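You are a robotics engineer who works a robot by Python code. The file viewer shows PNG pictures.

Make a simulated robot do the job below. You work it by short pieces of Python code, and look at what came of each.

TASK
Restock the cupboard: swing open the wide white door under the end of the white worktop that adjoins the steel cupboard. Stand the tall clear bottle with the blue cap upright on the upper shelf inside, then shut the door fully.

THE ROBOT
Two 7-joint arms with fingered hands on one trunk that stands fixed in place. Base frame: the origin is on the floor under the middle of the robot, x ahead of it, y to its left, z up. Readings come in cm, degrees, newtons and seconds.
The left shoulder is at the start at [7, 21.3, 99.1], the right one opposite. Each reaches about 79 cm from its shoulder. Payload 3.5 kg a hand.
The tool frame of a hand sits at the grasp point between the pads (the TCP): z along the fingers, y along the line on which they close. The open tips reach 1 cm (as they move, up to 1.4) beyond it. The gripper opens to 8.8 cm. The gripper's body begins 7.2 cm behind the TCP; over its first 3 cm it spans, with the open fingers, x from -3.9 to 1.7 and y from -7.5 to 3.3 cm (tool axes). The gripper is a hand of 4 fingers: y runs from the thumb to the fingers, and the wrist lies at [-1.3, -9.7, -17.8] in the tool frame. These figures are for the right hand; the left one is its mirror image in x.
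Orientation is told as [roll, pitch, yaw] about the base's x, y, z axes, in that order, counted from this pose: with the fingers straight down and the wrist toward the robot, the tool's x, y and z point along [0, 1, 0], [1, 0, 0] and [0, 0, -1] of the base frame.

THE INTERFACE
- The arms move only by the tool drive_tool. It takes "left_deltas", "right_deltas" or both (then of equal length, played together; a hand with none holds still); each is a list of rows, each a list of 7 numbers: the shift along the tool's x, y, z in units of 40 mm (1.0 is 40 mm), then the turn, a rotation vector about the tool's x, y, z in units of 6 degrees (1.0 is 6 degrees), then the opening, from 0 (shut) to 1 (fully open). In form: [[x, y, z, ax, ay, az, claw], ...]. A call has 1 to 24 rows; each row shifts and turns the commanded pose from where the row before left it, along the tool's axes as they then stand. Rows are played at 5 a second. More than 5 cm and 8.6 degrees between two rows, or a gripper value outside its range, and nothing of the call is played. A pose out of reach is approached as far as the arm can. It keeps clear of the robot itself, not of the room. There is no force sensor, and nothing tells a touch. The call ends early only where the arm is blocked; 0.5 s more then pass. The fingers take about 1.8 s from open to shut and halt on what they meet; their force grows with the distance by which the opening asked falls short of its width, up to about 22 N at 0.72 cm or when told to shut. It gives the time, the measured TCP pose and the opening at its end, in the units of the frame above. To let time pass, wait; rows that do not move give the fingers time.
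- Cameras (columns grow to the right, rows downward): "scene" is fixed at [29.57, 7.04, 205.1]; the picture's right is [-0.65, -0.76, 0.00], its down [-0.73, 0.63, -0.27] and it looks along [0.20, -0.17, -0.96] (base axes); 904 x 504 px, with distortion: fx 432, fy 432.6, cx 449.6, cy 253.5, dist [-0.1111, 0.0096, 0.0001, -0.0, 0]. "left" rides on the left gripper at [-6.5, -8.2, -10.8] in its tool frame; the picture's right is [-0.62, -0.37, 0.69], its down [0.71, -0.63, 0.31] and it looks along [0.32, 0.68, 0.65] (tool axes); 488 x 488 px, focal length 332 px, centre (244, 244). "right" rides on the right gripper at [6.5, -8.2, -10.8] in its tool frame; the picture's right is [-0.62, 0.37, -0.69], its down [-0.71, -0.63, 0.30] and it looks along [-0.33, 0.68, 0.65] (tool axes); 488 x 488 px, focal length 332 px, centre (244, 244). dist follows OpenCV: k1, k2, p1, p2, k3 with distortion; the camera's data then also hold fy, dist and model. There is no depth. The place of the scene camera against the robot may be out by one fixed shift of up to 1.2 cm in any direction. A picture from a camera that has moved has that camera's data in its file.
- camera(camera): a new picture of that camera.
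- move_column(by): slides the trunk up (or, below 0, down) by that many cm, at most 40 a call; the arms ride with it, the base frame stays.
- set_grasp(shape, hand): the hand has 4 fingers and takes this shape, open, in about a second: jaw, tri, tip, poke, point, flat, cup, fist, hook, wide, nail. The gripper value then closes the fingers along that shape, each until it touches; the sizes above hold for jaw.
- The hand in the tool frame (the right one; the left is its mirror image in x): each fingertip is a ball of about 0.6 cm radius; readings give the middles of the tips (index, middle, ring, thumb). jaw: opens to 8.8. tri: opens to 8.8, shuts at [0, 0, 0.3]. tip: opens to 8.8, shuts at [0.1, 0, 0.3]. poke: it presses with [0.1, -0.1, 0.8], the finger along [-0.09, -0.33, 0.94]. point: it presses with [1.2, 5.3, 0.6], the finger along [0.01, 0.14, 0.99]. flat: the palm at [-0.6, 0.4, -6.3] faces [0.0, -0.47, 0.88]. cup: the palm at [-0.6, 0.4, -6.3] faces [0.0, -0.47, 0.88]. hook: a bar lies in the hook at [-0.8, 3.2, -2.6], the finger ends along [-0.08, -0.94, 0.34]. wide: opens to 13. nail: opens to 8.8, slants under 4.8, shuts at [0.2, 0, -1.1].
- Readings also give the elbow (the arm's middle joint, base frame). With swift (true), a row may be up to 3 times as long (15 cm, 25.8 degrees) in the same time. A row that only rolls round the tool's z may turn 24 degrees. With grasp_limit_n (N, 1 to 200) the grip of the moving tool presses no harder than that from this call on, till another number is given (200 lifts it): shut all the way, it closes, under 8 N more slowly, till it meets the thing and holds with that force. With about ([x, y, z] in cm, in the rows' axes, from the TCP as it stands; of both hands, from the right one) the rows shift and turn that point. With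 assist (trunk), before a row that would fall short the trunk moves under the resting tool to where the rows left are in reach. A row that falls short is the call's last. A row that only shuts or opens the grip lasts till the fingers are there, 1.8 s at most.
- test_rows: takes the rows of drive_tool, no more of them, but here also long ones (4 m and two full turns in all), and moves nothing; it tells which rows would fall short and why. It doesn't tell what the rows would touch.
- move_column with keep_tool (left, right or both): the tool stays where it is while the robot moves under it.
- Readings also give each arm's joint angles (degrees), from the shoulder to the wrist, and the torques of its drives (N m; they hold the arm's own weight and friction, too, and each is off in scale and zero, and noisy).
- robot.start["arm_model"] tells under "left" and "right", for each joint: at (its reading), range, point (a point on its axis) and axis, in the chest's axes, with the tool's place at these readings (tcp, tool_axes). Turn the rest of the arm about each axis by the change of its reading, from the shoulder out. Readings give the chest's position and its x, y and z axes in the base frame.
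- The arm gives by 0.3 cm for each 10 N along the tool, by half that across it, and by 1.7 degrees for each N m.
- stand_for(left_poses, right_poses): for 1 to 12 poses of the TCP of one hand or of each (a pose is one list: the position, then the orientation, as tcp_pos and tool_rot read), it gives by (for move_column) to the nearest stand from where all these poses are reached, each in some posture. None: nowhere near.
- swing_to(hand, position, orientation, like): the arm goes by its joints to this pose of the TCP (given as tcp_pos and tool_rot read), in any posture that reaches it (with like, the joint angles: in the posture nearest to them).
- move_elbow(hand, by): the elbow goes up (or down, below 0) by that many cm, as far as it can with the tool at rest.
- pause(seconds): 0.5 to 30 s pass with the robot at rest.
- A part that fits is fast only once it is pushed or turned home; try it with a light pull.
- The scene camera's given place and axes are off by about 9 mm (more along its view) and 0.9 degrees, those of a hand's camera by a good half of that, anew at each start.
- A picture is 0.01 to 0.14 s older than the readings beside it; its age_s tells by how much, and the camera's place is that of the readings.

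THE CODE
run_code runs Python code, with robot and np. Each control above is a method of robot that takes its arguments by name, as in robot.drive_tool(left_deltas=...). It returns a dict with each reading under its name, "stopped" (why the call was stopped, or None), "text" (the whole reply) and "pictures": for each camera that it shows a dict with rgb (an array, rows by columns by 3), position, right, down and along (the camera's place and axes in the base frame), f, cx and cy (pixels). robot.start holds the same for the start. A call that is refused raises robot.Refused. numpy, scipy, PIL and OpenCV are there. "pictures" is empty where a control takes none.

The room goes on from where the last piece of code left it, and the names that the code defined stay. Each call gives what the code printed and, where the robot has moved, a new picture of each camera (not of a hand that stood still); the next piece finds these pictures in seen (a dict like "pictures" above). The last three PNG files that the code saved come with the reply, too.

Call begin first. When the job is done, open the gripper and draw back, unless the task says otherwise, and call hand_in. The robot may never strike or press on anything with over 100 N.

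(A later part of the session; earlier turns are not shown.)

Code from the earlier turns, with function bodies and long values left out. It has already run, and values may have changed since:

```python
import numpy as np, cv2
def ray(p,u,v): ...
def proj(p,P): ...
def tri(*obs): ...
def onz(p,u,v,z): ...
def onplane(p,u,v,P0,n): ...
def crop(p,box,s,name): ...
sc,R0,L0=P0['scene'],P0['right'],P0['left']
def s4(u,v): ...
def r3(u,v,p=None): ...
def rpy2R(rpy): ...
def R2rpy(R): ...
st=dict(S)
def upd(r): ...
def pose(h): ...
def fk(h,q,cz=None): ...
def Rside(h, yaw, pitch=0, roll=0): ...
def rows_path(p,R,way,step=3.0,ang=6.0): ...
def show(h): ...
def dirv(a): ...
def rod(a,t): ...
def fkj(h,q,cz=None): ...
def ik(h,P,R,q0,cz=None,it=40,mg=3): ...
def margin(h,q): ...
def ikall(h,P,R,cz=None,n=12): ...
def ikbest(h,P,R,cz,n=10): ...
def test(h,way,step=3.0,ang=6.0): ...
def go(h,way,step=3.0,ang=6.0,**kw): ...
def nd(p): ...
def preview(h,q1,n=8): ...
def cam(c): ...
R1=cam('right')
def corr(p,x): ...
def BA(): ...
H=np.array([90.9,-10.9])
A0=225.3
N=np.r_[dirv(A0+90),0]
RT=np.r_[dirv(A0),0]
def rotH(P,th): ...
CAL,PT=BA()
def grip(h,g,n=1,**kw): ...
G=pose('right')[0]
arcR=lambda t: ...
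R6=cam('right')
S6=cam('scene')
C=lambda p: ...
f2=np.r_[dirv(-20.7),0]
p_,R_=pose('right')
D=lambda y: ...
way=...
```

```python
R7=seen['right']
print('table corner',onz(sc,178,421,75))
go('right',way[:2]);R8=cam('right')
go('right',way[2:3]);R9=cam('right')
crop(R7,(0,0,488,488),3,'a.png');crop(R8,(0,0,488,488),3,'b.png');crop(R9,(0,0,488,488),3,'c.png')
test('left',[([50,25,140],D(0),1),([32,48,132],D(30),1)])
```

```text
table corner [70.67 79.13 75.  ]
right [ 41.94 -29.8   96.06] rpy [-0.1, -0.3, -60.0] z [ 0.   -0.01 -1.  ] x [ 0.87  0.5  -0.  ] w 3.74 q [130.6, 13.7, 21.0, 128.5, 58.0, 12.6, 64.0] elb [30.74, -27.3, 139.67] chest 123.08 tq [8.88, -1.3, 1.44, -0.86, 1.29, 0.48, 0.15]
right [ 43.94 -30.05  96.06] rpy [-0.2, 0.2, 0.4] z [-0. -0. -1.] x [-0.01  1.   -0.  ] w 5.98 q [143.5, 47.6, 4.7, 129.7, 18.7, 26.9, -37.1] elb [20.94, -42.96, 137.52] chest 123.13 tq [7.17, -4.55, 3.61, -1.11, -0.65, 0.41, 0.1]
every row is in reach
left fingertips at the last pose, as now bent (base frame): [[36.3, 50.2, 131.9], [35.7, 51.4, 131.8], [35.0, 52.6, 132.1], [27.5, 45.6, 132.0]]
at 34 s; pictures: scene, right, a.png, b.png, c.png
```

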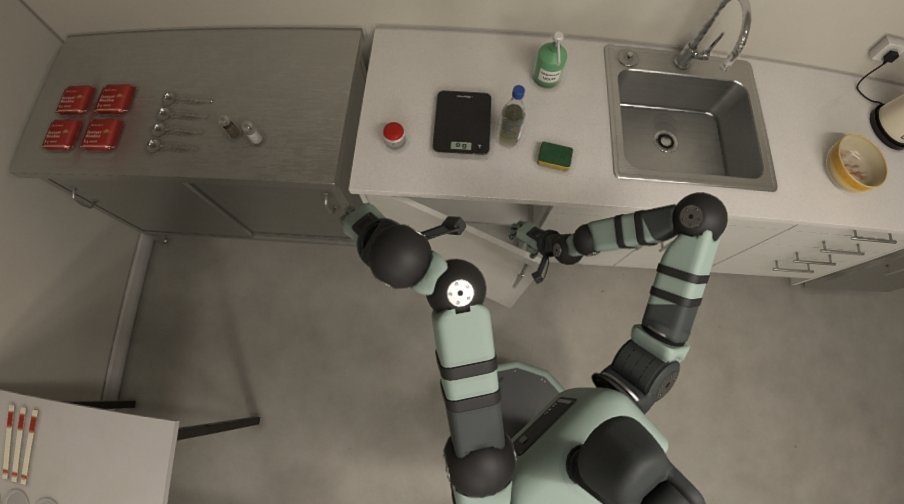

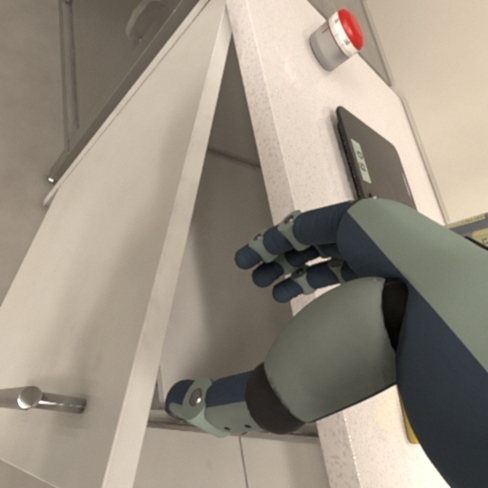

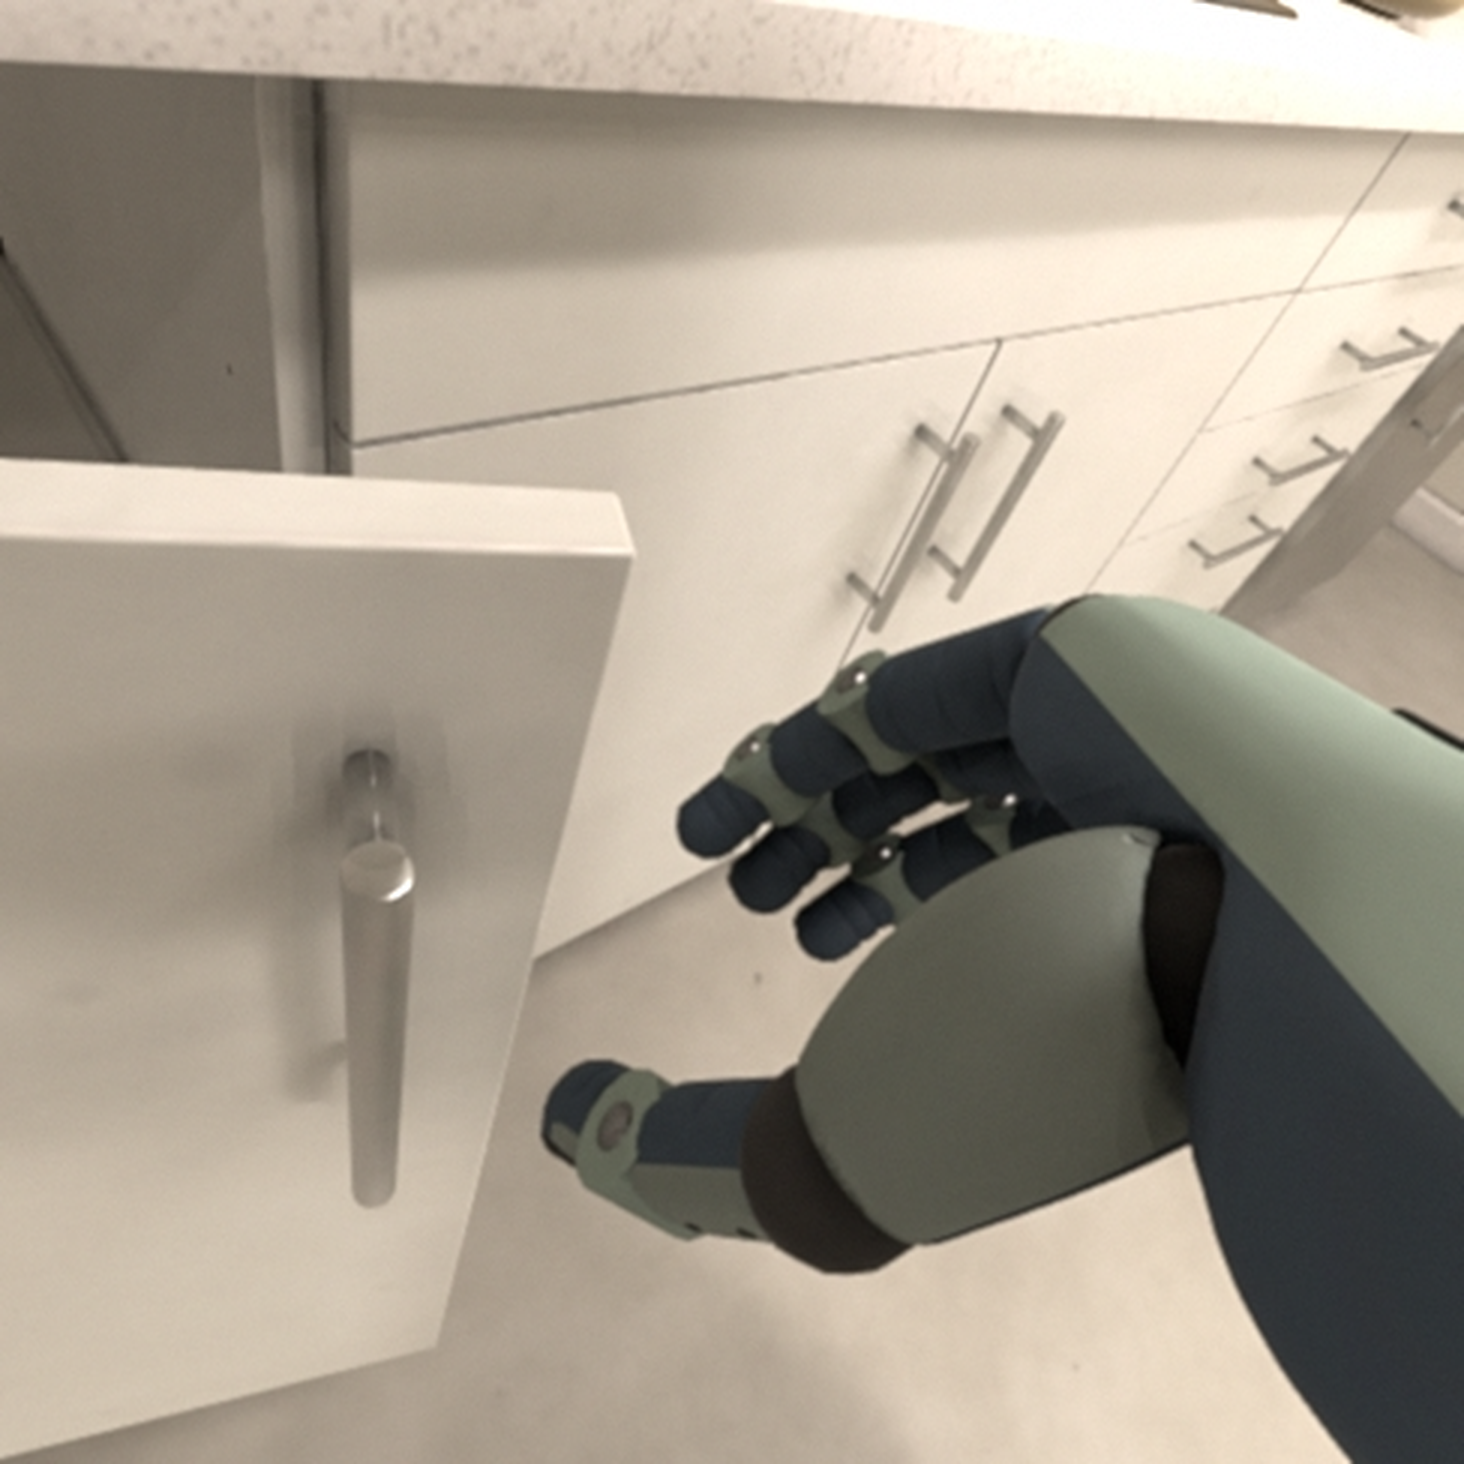

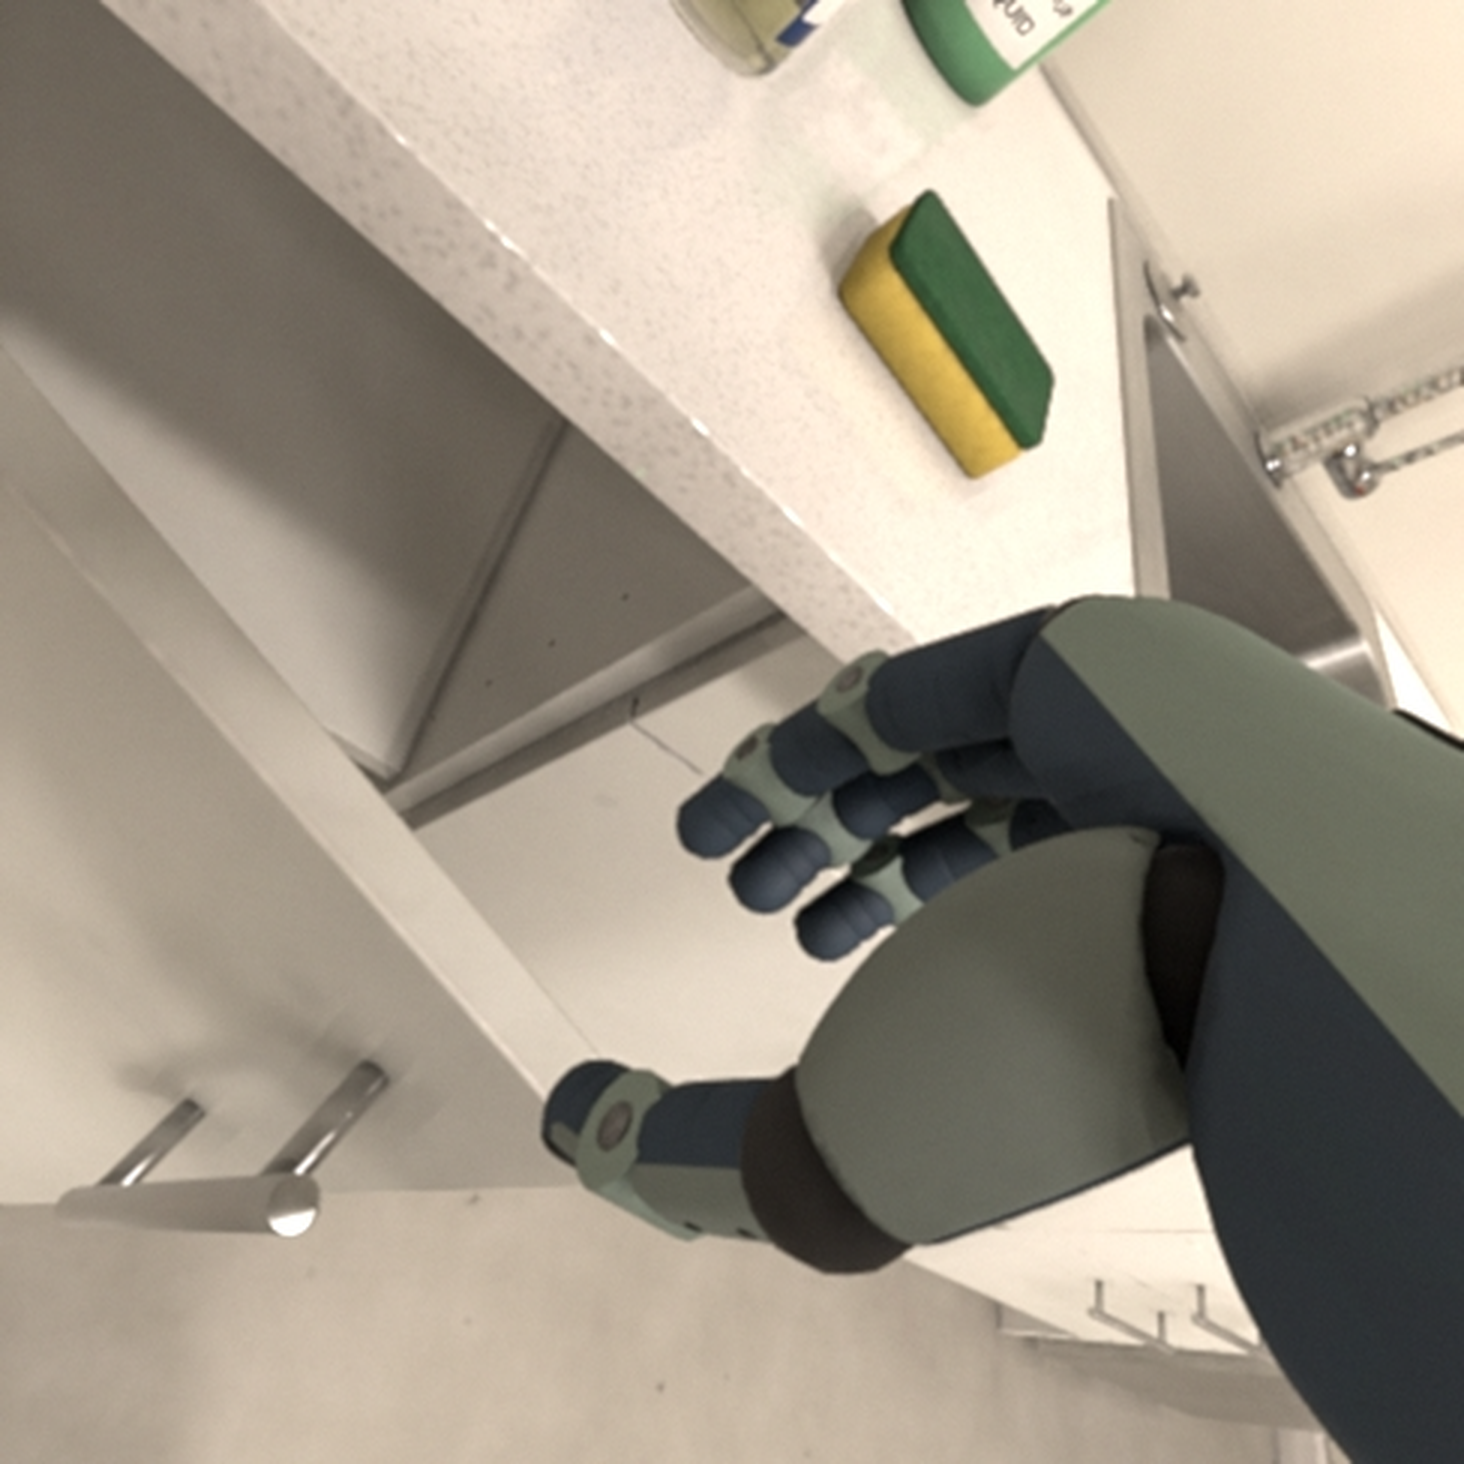

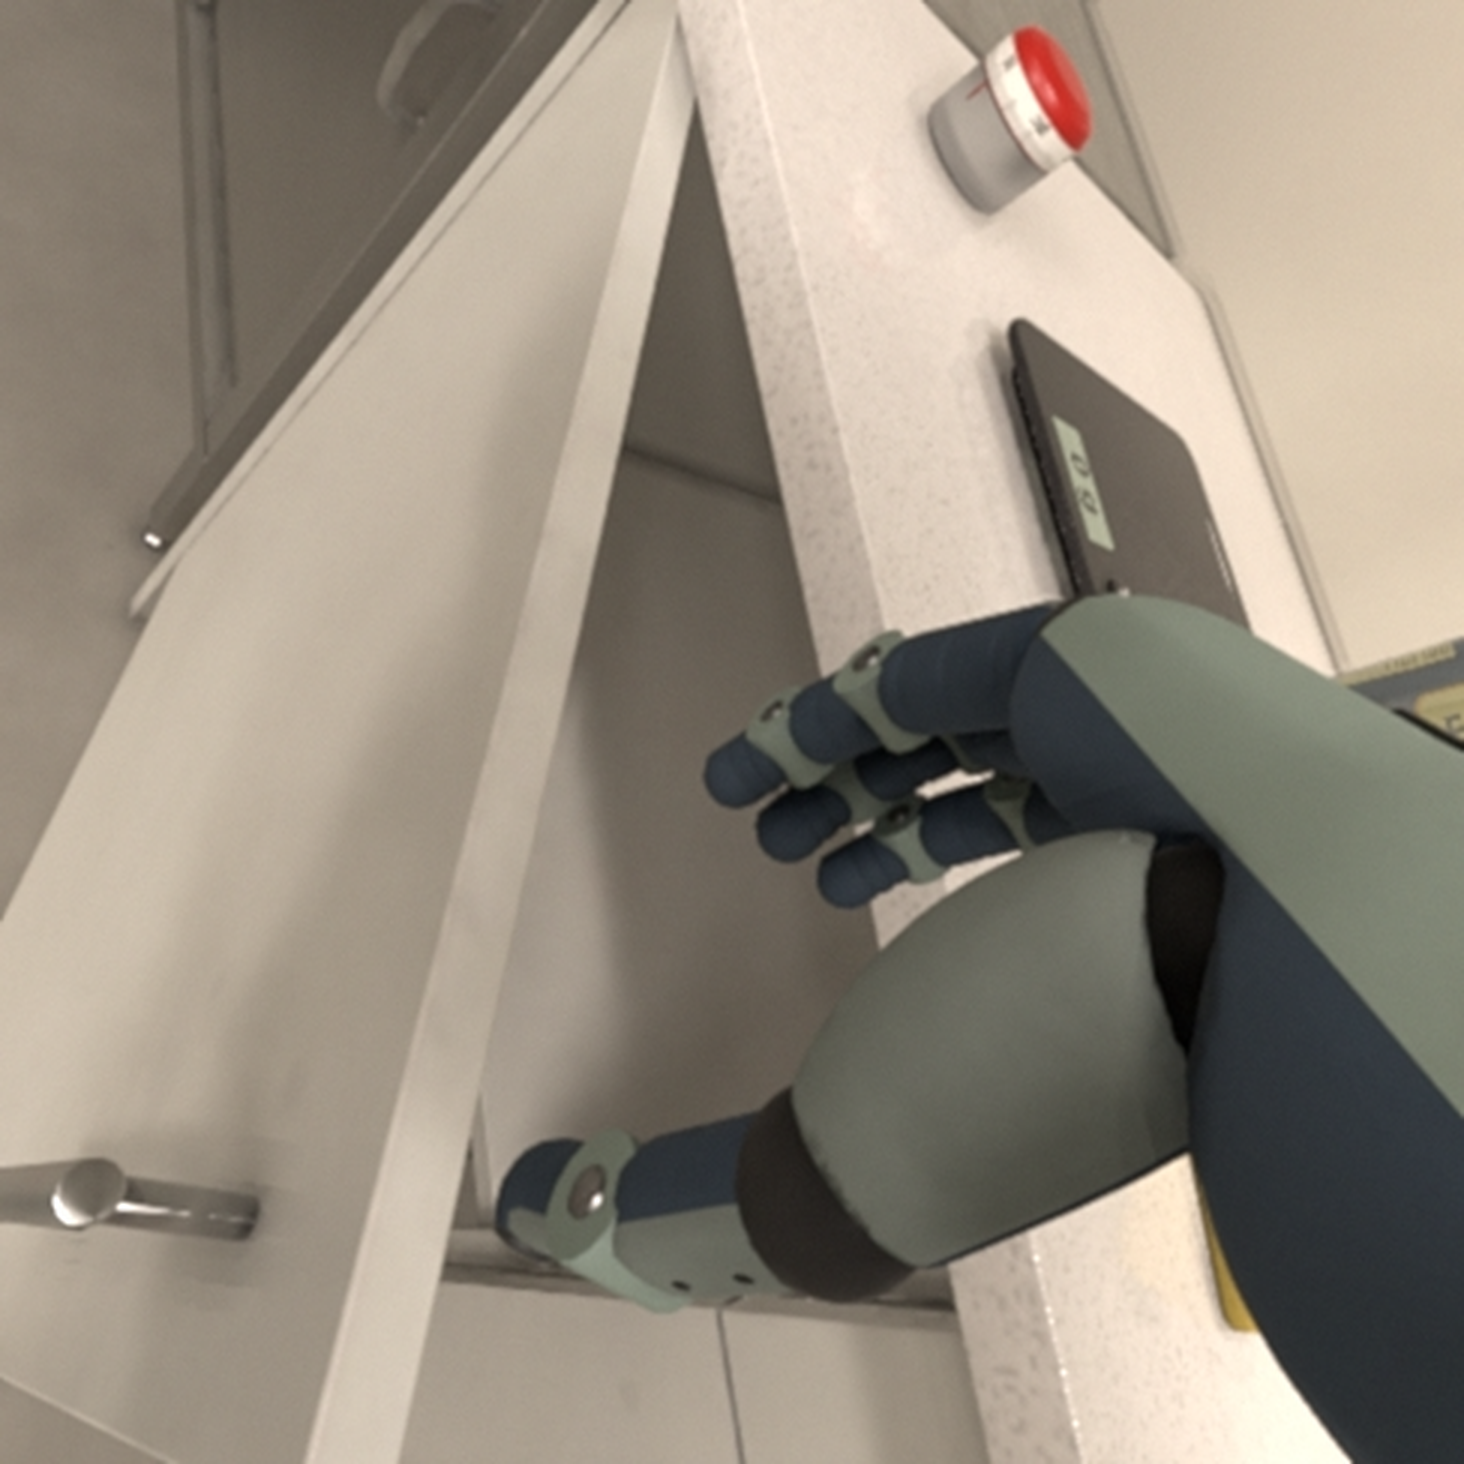

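```python
print('bar top',tri(r3(377,871,C(R7)),r3(293,1205,C(R8)),r3(89,1193,C(R9))))
print('gap',tri(r3(354,447,C(R7)),r3(633,724,C(R8)),r3(719,1312,C(R9))))
for z in(87,88,89):
    o=[onz(*r3(u,v,C(p)),z) for p,u,v in[(R7,633,554),(R7,0,540),(R8,540,1095),(R8,10,488),(R9,305,1464),(R9,660,60)]]
    i=[onz(*r3(u,v,C(p)),z) for p,u,v in[(R7,616,493),(R7,0,459),(R8,595,1055),(R8,0,345),(R9,400,1464),(R9,693,100)]]
    nn=dirv(A0-22.2+90);rr=dirv(A0-22.2)
    print(z,'outer',[(round((q[:2]-H)@rr,1),round((q[:2]-H)@nn,2)) for q in o]);print('   inner',[(round((q[:2]-H)@rr,1),round((q[:2]-H)@nn,2)) for q in i])
go('left',[([50,25,140],D(0),1),([32,48,132],D(30),1)],step=4)
go('right',way[3:]);R10=cam('right')
```

```text
bar top (array([ 39.23, -28.38,  83.8 ]), [0.14, 0.14, 0.2])
gap (array([ 49.06, -52.86,  73.28]), [0.2, 0.2, 0.2])
87 outer [(np.float64(58.9), np.float64(-0.1)), (np.float64(49.4), np.float64(-0.21)), (np.float64(56.2), np.float64(-0.17)), (np.float64(40.2), np.float64(-0.15)), (np.float64(57.9), np.float64(0.02)), (np.float64(12.2), np.float64(-0.41))]
   inner [(np.float64(59.0), np.float64(1.66)), (np.float64(49.1), np.float64(1.68)), (np.float64(56.7), np.float64(1.49)), (np.float64(37.7), np.float64(1.58)), (np.float64(57.9), np.float64(1.8)), (np.float64(12.6), np.float64(1.44))]
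88 outer [(np.float64(58.5), np.float64(-1.28)), (np.float64(49.8), np.float64(-1.38)), (np.float64(55.7), np.float64(-0.67)), (np.float64(40.6), np.float64(-0.65)), (np.float64(57.8), np.float64(-0.47)), (np.float64(14.4), np.float64(-0.86))]
   inner [(np.float64(58.5), np.float64(0.33)), (np.float64(49.5), np.float64(0.36)), (np.float64(56.2), np.float64(0.91)), (np.float64(38.2), np.float64(0.99)), (np.float64(57.8), np.float64(1.23)), (np.float64(14.7), np.float64(0.89))]
89 outer [(np.float64(58.0), np.float64(-2.44)), (np.float64(50.2), np.float64(-2.54)), (np.float64(55.3), np.float64(-1.17)), (np.float64(40.9), np.float64(-1.15)), (np.float64(57.6), np.float64(-0.95)), (np.float64(16.6), np.float64(-1.33))]
   inner [(np.float64(58.1), np.float64(-0.99)), (np.float64(49.9), np.float64(-0.97)), (np.float64(55.7), np.float64(0.32)), (np.float64(38.6), np.float64(0.4)), (np.float64(57.6), np.float64(0.65)), (np.float64(16.9), np.float64(0.33))]
left [ 31.75  48.16 132.11] rpy [-0.1, 0.0, 29.8] z [ 0. -0. -1.] x [-0.5   0.87 -0.  ] w 8.79 q [161.2, -9.8, -91.3, 104.8, -66.5, -34.1, 5.9] elb [16.53, 19.17, 151.06] chest 122.99 tq [5.73, -4.84, -1.58, -4.31, 0.18, 0.49, 0.15]
right [ 46.09 -30.04  95.83] rpy [-0.3, -0.1, 113.0] z [ 0.  0. -1.] x [-0.92 -0.39 -0.01] w 5.98 q [122.6, 33.2, 2.4, 83.0, -12.8, -62.5, -125.9] elb [29.37, -37.38, 134.03] chest 123.17 tq [9.84, -3.25, 1.6, -2.76, -0.56, -0.38, 0.09]
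at 44 s; pictures: scene, right, left
```

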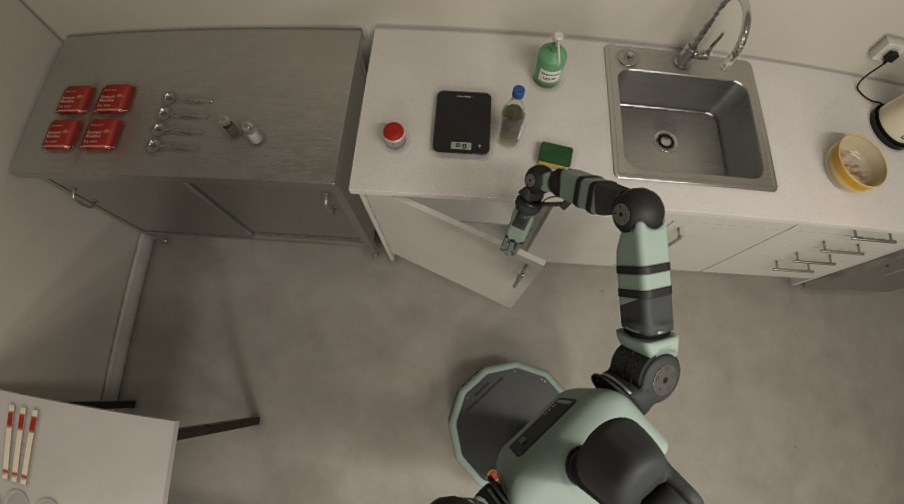

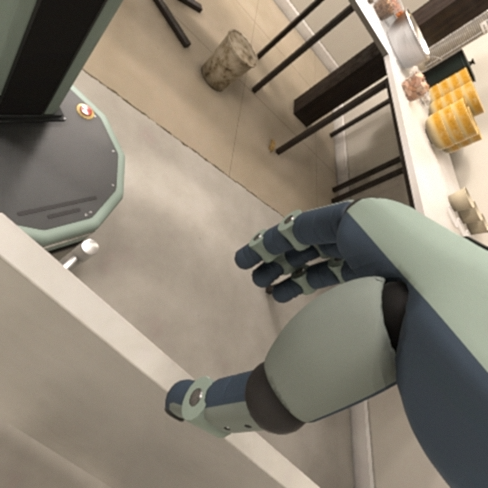

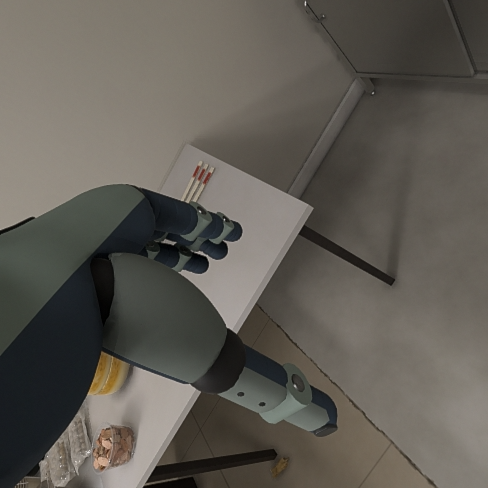

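```python
def edge(th,z=85,r=50,off=0.75,g=.3):
    P=H+r*dirv(A0-th)+off*dirv(A0-th+90)
    return (np.r_[P,z],D(A0-th-90),g)
go('right',[edge(22.2,92,g=.7),edge(22.2,85,g=.7)],step=1.5)
for T in(70,75,80,85): test('right',[edge(t) for t in np.arange(25,T+.1,5)],step=5)
```

```text
right [ 45.15 -31.16  85.21] rpy [0.3, 0.1, 112.9] z [-0. -0. -1.] x [-0.92 -0.39  0.01] w 5.98 q [102.8, 33.5, 6.2, 71.9, -17.2, -57.6, -128.6] elb [31.54, -37.24, 126.01] chest 123.17 tq [10.58, -1.3, 1.36, -2.41, -0.5, -0.33, 0.13]
every row is in reach
right fingertips at the last pose, as now bent (base frame): [[46.2, 12.7, 84.5], [47.4, 12.1, 84.6], [48.7, 11.6, 84.9], [43.6, 5.9, 84.7]]
every row is in reach
right fingertips at the last pose, as now bent (base frame): [[48.4, 16.5, 84.5], [49.6, 15.8, 84.6], [50.9, 15.2, 84.9], [45.2, 9.9, 84.7]]
every row is in reach
right fingertips at the last pose, as now bent (base frame): [[50.9, 20.1, 84.5], [52.1, 19.3, 84.6], [53.3, 18.6, 84.9], [47.2, 13.8, 84.7]]
every row is in reach
right fingertips at the last pose, as now bent (base frame): [[53.8, 23.5, 84.5], [54.9, 22.6, 84.6], [56.0, 21.8, 84.9], [49.5, 17.5, 84.7]]
at 47 s; pictures: scene, right
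```

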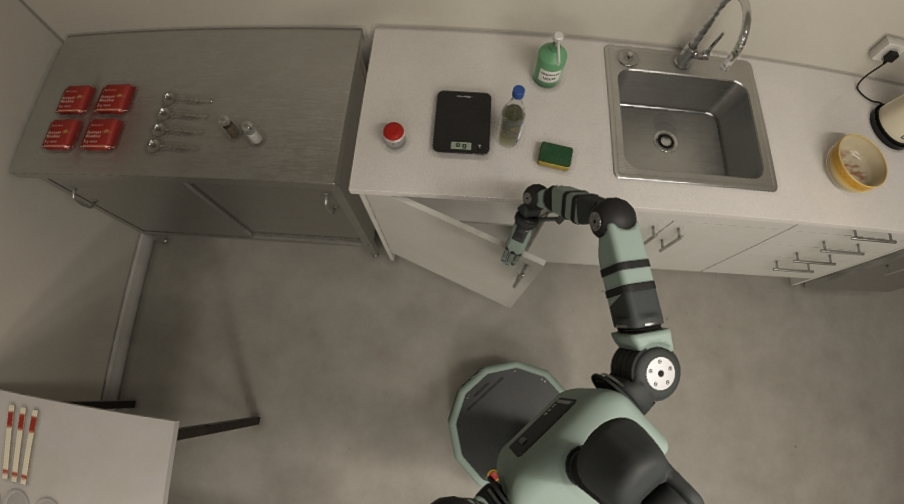

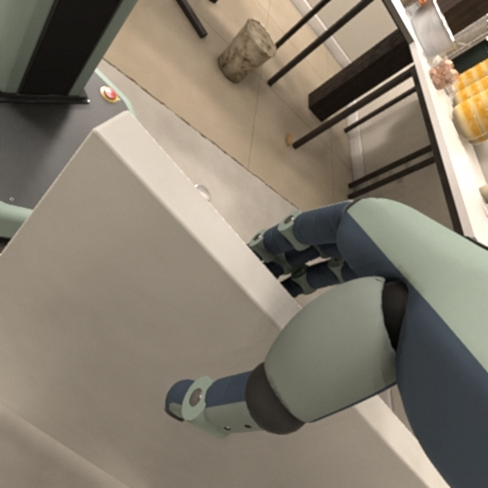

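```python
grip('right',0.28,1)
go('right',[edge(t,g=.28) for t in (23,24.5,26.5,29,32,35,38,41,44,46.5,48.5,50)],step=1.4);print(edge(50)[0],st['right_fingertips'])
```

```text
right [ 45.23 -31.28  85.15] rpy [0.3, 0.1, 112.9] z [-0. -0. -1.] x [-0.92 -0.39  0.01] w 2.33 q [102.8, 33.5, 6.2, 71.7, -17.2, -57.8, -128.6] elb [31.54, -37.24, 126.01] chest 123.17 tq [10.5, -1.5, 1.32, -2.6, -0.48, -0.25, 0.12]
[[0.52, 1.71, 0.25], [-0.87, 1.72, 0.31], [-2.32, 1.75, -0.01], [-0.02, -1.64, 0.26]]
right [40.9  -7.37 85.13] rpy [0.1, 0.0, 85.6] z [-0.  0. -1.] x [-1.    0.08  0.  ] w 2.59 q [105.1, 22.5, 25.5, 106.3, -6.2, -6.1, -98.3] elb [34.52, -31.26, 127.51] chest 123.09 tq [10.11, -0.45, 3.29, -0.26, -0.68, 0.05, 0.09]
[41.01 -7.55 85.  ] [[0.48, 1.89, 0.32], [-0.87, 1.75, 0.41], [-2.32, 1.84, 0.02], [0.05, -2.06, 0.2]]
at 53 s; pictures: scene, right
```

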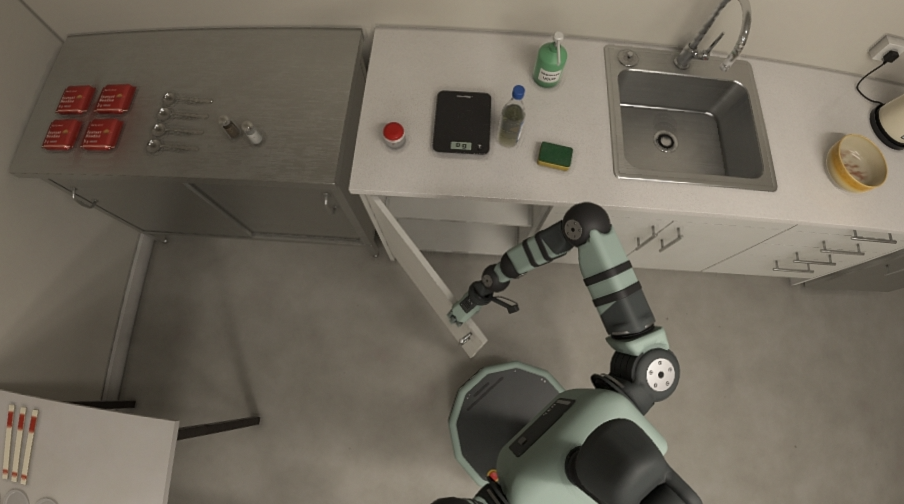

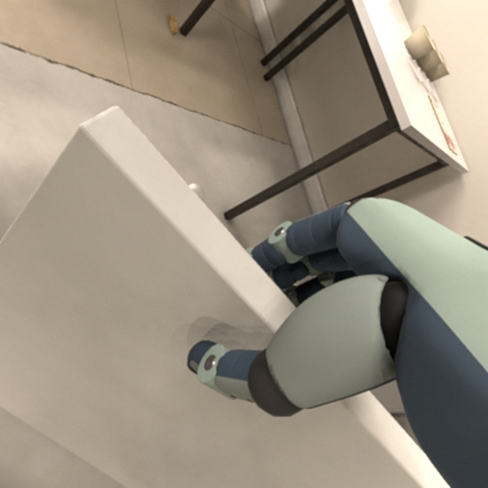

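```python
go('right',[edge(t,g=.28) for t in (51,52.5,54.5,57,60,63,66,69,72,74.5,77,78.7,80)],step=1.4);print(edge(80)[0],st['right_fingertips'])
```

```text
right [49.46 16.72 84.74] rpy [-0.5, -0.1, 55.2] z [ 0.01 -0.   -1.  ] x [-0.82  0.57 -0.01] w 2.45 q [92.0, -14.0, 46.4, 68.7, 18.0, 5.5, -54.1] elb [35.3, -12.05, 121.63] chest 123.02 tq [10.32, 0.5, 4.18, -1.81, -0.78, 0.31, 0.08]
[49.37 16.95 85.  ] [[0.49, 1.74, 0.45], [-0.87, 1.75, 0.41], [-2.32, 1.84, 0.02], [0.02, -1.82, 0.22]]
at 59 s; pictures: scene, right
```

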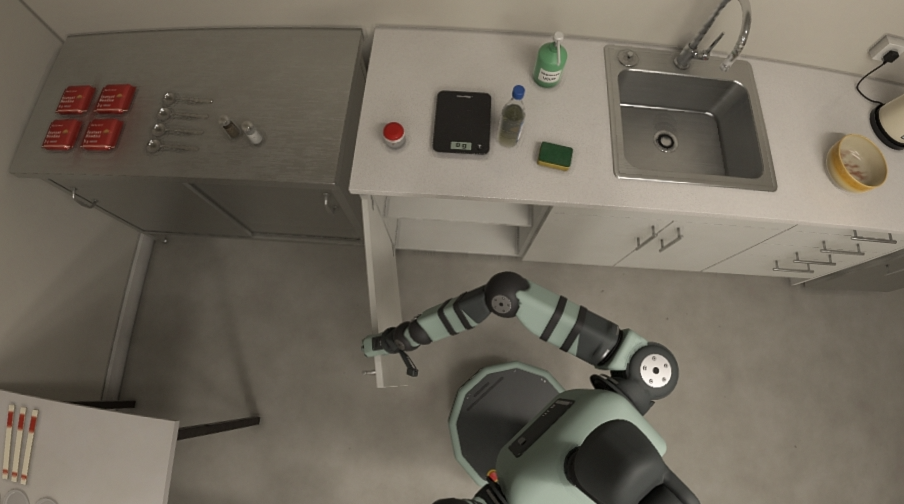

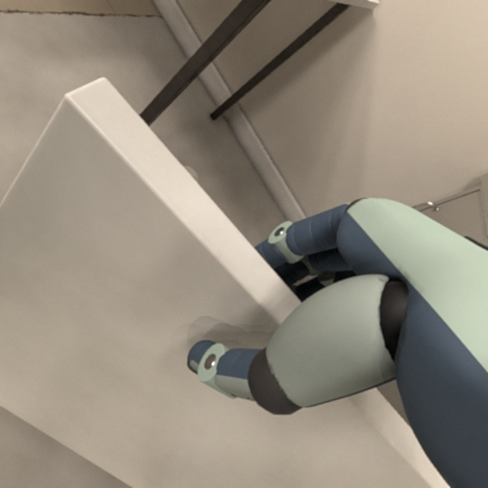

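```python
R11=seen['right']
print('corner',onz(C(R11),104,77,87),onz(C(R11),66,96,87))
grip('right',0.65,1)
go('right',[edge(80,93,g=.65)],step=2)
way=[([46,-8,94],D(20),1),([44,-20,88],D(0),1),([45,-20,76],D(-20),1)]
test('right',way)
```

```text
corner [42.37 23.44 87.  ] [41.42 21.94 87.  ]
right [49.46 16.69 84.72] rpy [-0.5, -0.1, 55.1] z [ 0.01 -0.   -1.  ] x [-0.82  0.57 -0.01] w 5.67 q [92.0, -14.0, 46.4, 68.8, 18.0, 5.5, -54.1] elb [35.3, -12.05, 121.63] chest 123.02 tq [10.7, -0.12, 4.45, -1.92, -0.8, 0.38, 0.11]
[[0.56, 3.33, 0.42], [-0.92, 3.49, 0.39], [-2.35, 3.54, 0.12], [0.0, -3.54, 0.32]]
right [49.48 16.98 93.24] rpy [0.1, -0.3, 55.3] z [ 0.    0.01 -1.  ] x [-0.82  0.57  0.  ] w 5.72 q [103.4, -10.7, 53.9, 77.1, 24.7, 2.3, -50.0] elb [35.08, -13.65, 128.06] chest 123.03 tq [10.5, 0.88, 4.93, -2.49, -0.72, 0.31, 0.12]
every row is in reach
right fingertips at the last pose, as now bent (base frame): [[48.2, -20.7, 75.5], [47.7, -22.0, 75.5], [47.3, -23.4, 75.8], [41.5, -18.8, 75.7]]
at 61 s; pictures: scene, right
```

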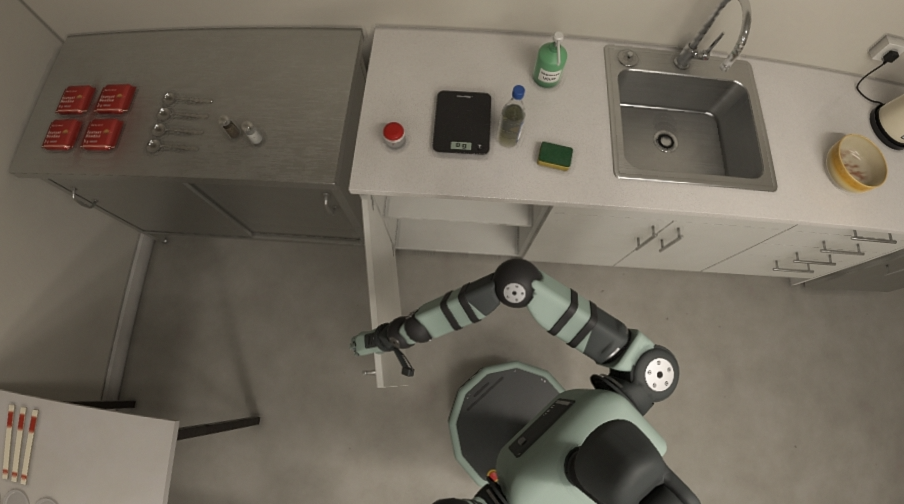

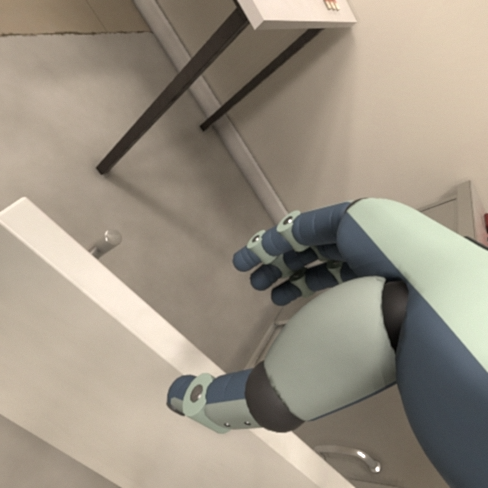

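```python
go('right',[([46,-8,94],D(20),1),([44,-20,88],D(0),1),([45,-22,78],D(-30),1)],step=3.5);V1=cam('right')
r=upd(robot.move_column(by=-20));V2=cam('right');show('right');show('left')
crop(V1,(0,0,488,488),3,'a.png');crop(V2,(0,0,488,488),3,'b.png')
```

```text
right [ 44.85 -22.02  77.88] rpy [0.1, 0.0, -29.9] z [ 0.  0. -1.] x [0.5  0.87 0.  ] w 8.26 q [86.7, 25.0, 42.8, 103.9, 55.6, 48.9, 21.4] elb [34.27, -31.93, 119.38] chest 122.95 tq [9.37, -0.17, 3.71, 0.14, 0.58, 0.74, 0.14]
right [ 44.75 -22.01  58.09] rpy [0.1, 0.1, -29.9] z [-0.  0. -1.] x [0.5  0.87 0.  ] w 8.26 q [86.0, 25.8, 44.0, 103.7, 55.9, 49.2, 20.3] elb [34.07, -32.12, 98.71] chest 103.15 tq [9.23, -0.49, 3.29, 0.21, 0.32, 0.59, 0.08]
left [ 31.68  48.2  112.08] rpy [-0.2, -0.1, 29.8] z [ 0. -0. -1.] x [-0.5   0.87 -0.  ] w 8.79 q [160.6, -9.7, -92.3, 104.6, -67.6, -33.8, 6.2] elb [17.1, 19.01, 131.17] chest 103.15 tq [5.29, -5.34, -1.78, -4.05, 0.31, 0.66, 0.05]
at 68 s; pictures: scene, right, left, a.png, b.png
```

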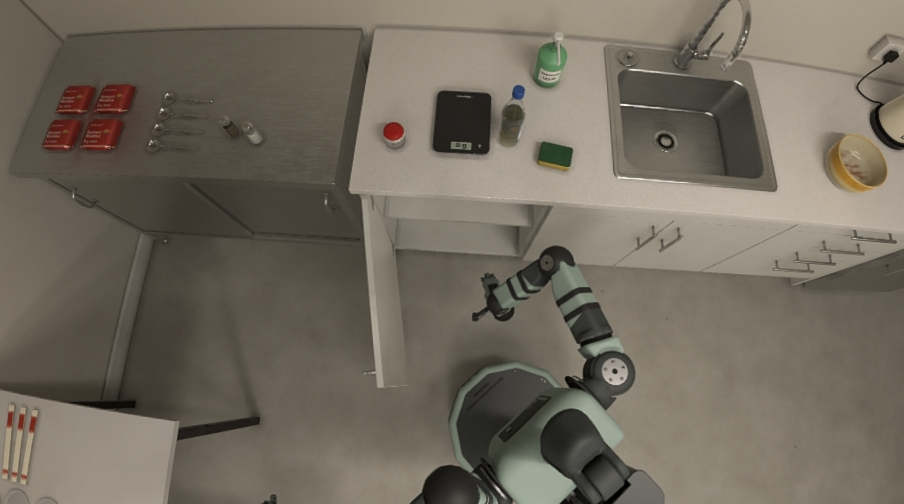

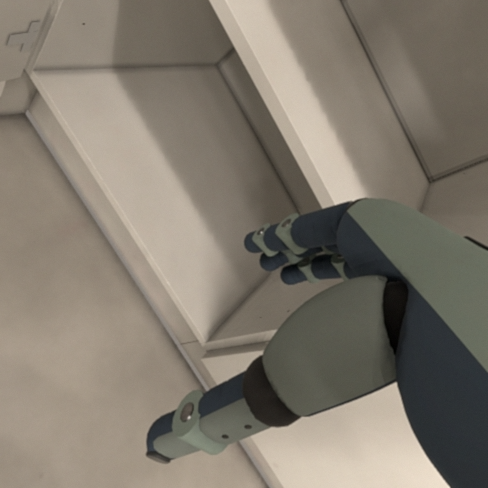

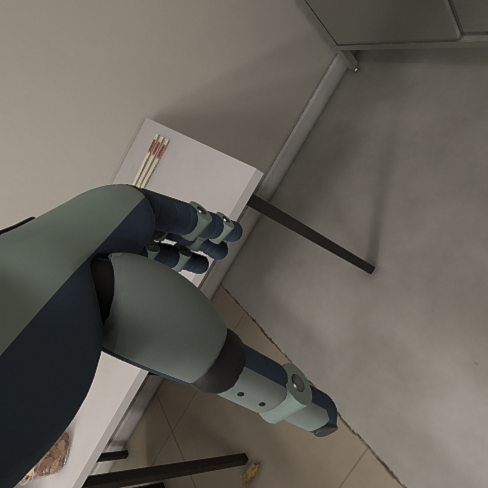

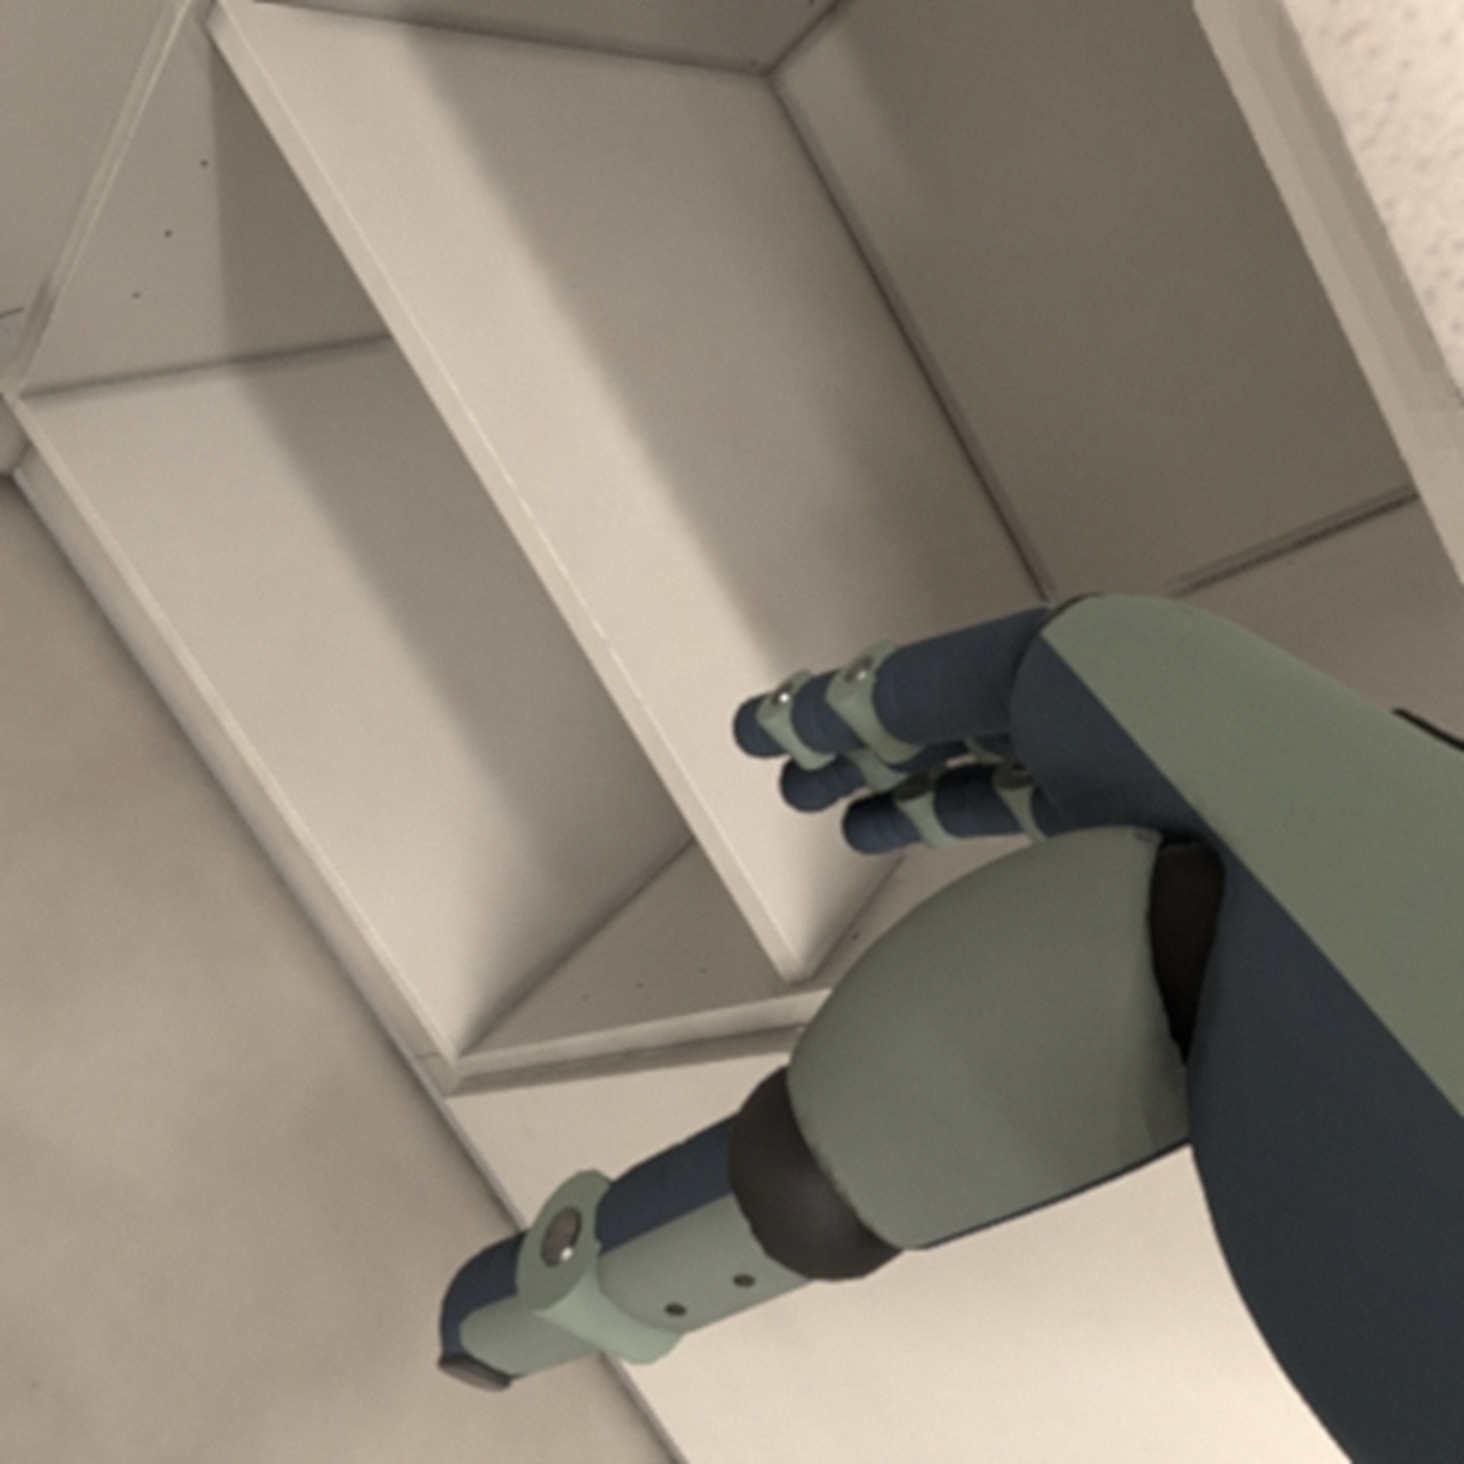

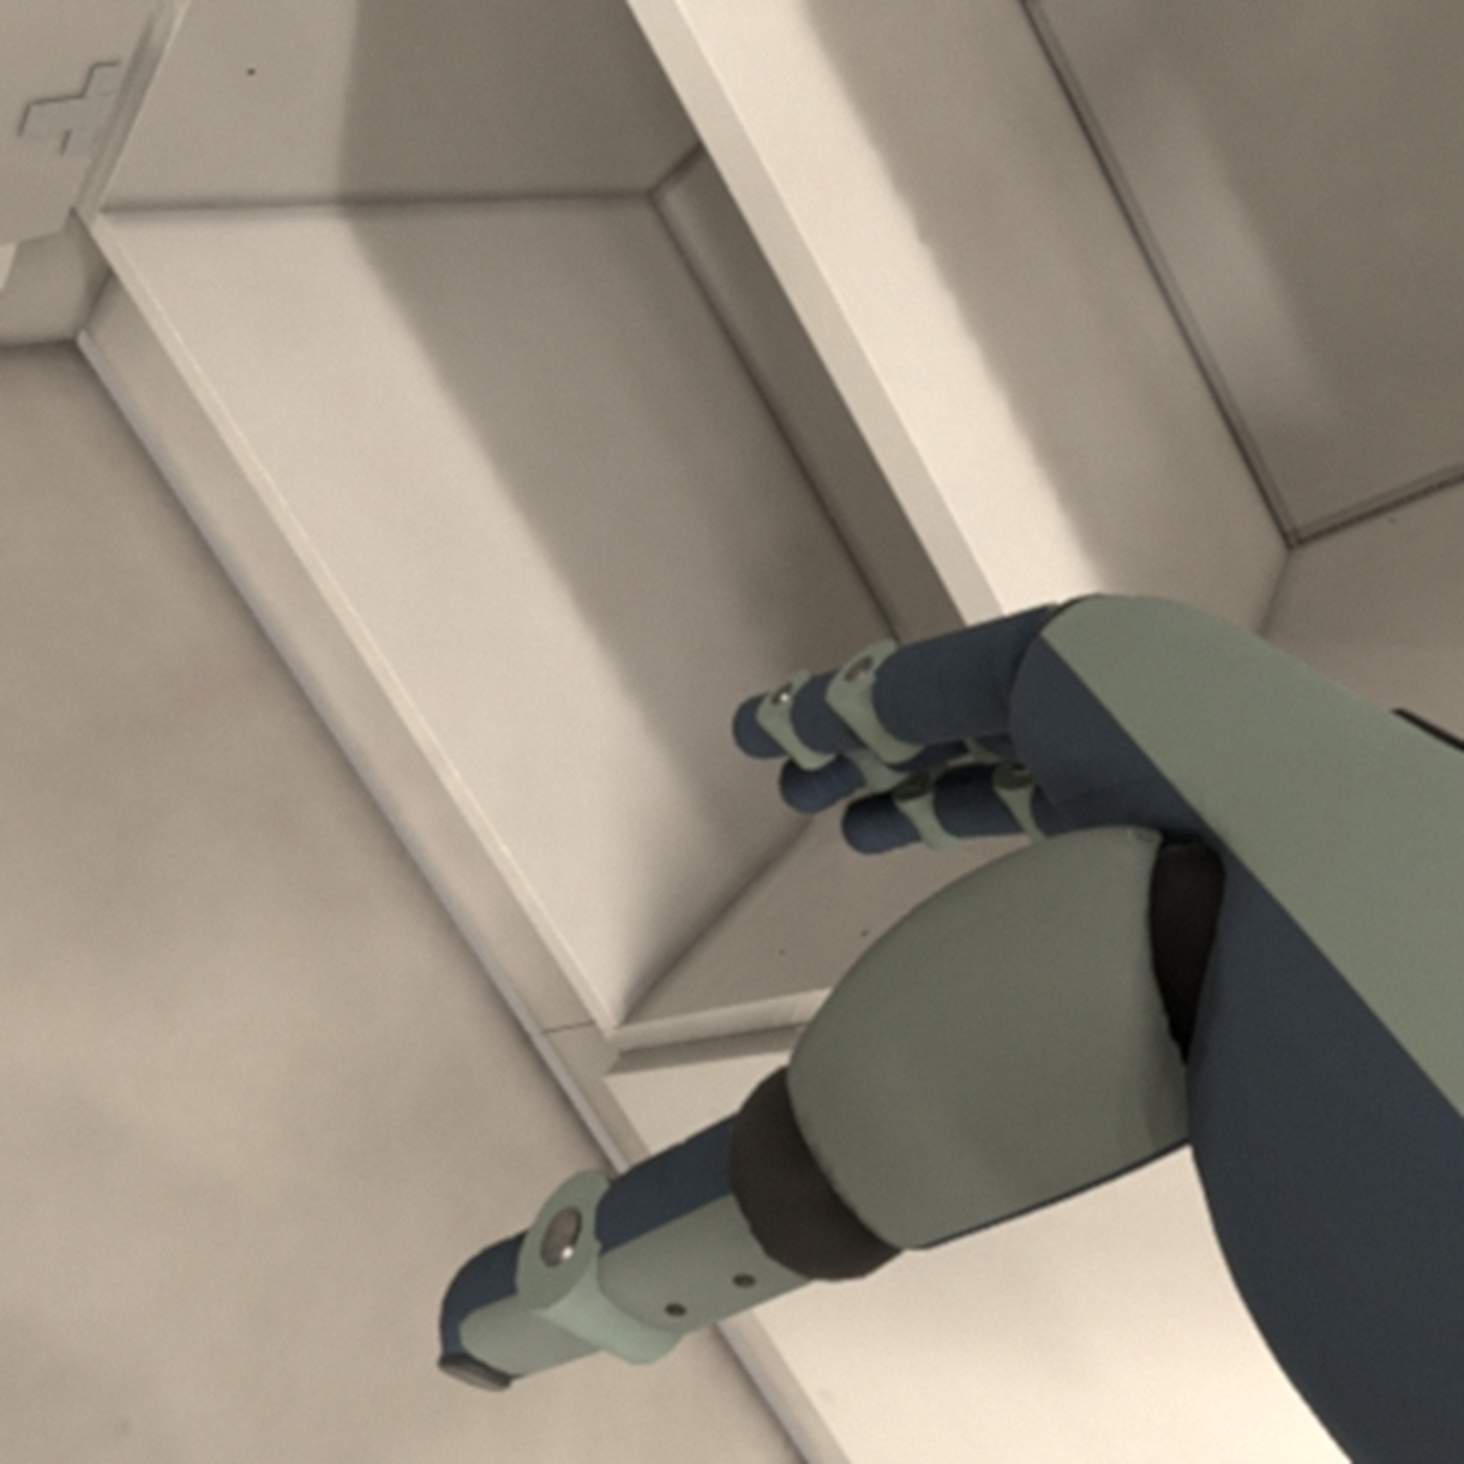

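```python
def cab(P): P=np.array(P,float);return np.array([P@N,P@RT,P[2]]).round(2)
def wld(n,r,z): return n*N+r*RT+np.array([0,0,z])
def lineNZ(obs):
    # a line along RT seen in several views: solve for n,z
    A=[];b=[]
    for p,u,v in obs:
        o,d=ray(p,u,v);m=np.array([d[2],-(d@N)]);m/=np.linalg.norm(m);A.append(m);b.append(m@[o@N,o[2]])
    x=np.linalg.lstsq(np.array(A),np.array(b),rcond=None)[0];return x,(np.array(A)@x-b)
print('door face n',cab(PT['gap']),cab(PT['BL']))
print('shelf top front',lineNZ([r3(228,33,C(V1)),r3(540,533,C(V1)),r3(800,972,C(V1)),r3(676,0,C(V2)),r3(1005,612,C(V2)),r3(390,768,C(R8))]))
print('shelf bottom front',lineNZ([r3(212,38,C(V1)),r3(783,975,C(V1)),r3(628,0,C(V2)),r3(968,622,C(V2))]))
print('shelf back',lineNZ([r3(770,78,C(V1)),r3(1045,597,C(V1)),r3(1022,0,C(V2)),r3(1292,547,C(V2))]))
print('floor front',lineNZ([r3(20,400,C(V1)),r3(455,1058,C(V1)),r3(100,215,C(V2)),r3(615,1030,C(V2))]))
print('shelf FR corner',cab(tri(r3(800,975,C(V1)),r3(390,770,C(R8)))[0]))
print('top rail low edge',cab(onplane(*r3(1195,5,C(V1)),wld(73.6,0,0),N)),cab(onplane(*r3(1464,585,C(V1)),wld(73.6,0,0),N)))
print('worktop top front',lineNZ([r3(400,500,C(R0)),r3(645,390,C(R1)),r3(500,235,C(R8)),r3(790,515,C(R8)),r3(815,350,C(R9))]))
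print('worktop low front',lineNZ([r3(300,205,C(R8)),r3(1285,0,C(V1)),r3(1464,345,C(V1)),r3(700,100,C(R7)),r3(755,350,C(R9))]))
```

```text
door face n [71.94  2.88 73.38] [ 71.75 -56.12  16.33]
shelf top front (array([74.91, 52.46]), array([-0.15,  0.27,  0.05, -0.06, -0.02, -0.1 ]))
shelf bottom front (array([75.67, 50.43]), array([-0.05,  0.05, -0.04,  0.04]))
shelf back (array([129.34,  51.99]), array([-0.01,  0.01, -0.14,  0.13]))
floor front (array([74.8 , 15.45]), array([ 0.18, -0.17,  0.14, -0.15]))
shelf FR corner [74.49  0.07 52.82]
top rail low edge [ 73.6  -26.87  86.02] [73.6  -8.76 86.03]
worktop top front (array([67.77, 90.81]), array([ 0.05, -0.17,  0.12,  0.09, -0.08]))
worktop low front (array([67.32, 88.13]), array([-0.19, -0.14,  0.24, -0.27,  0.37]))
at 68 s; pictures: none, as the robot has not moved
```

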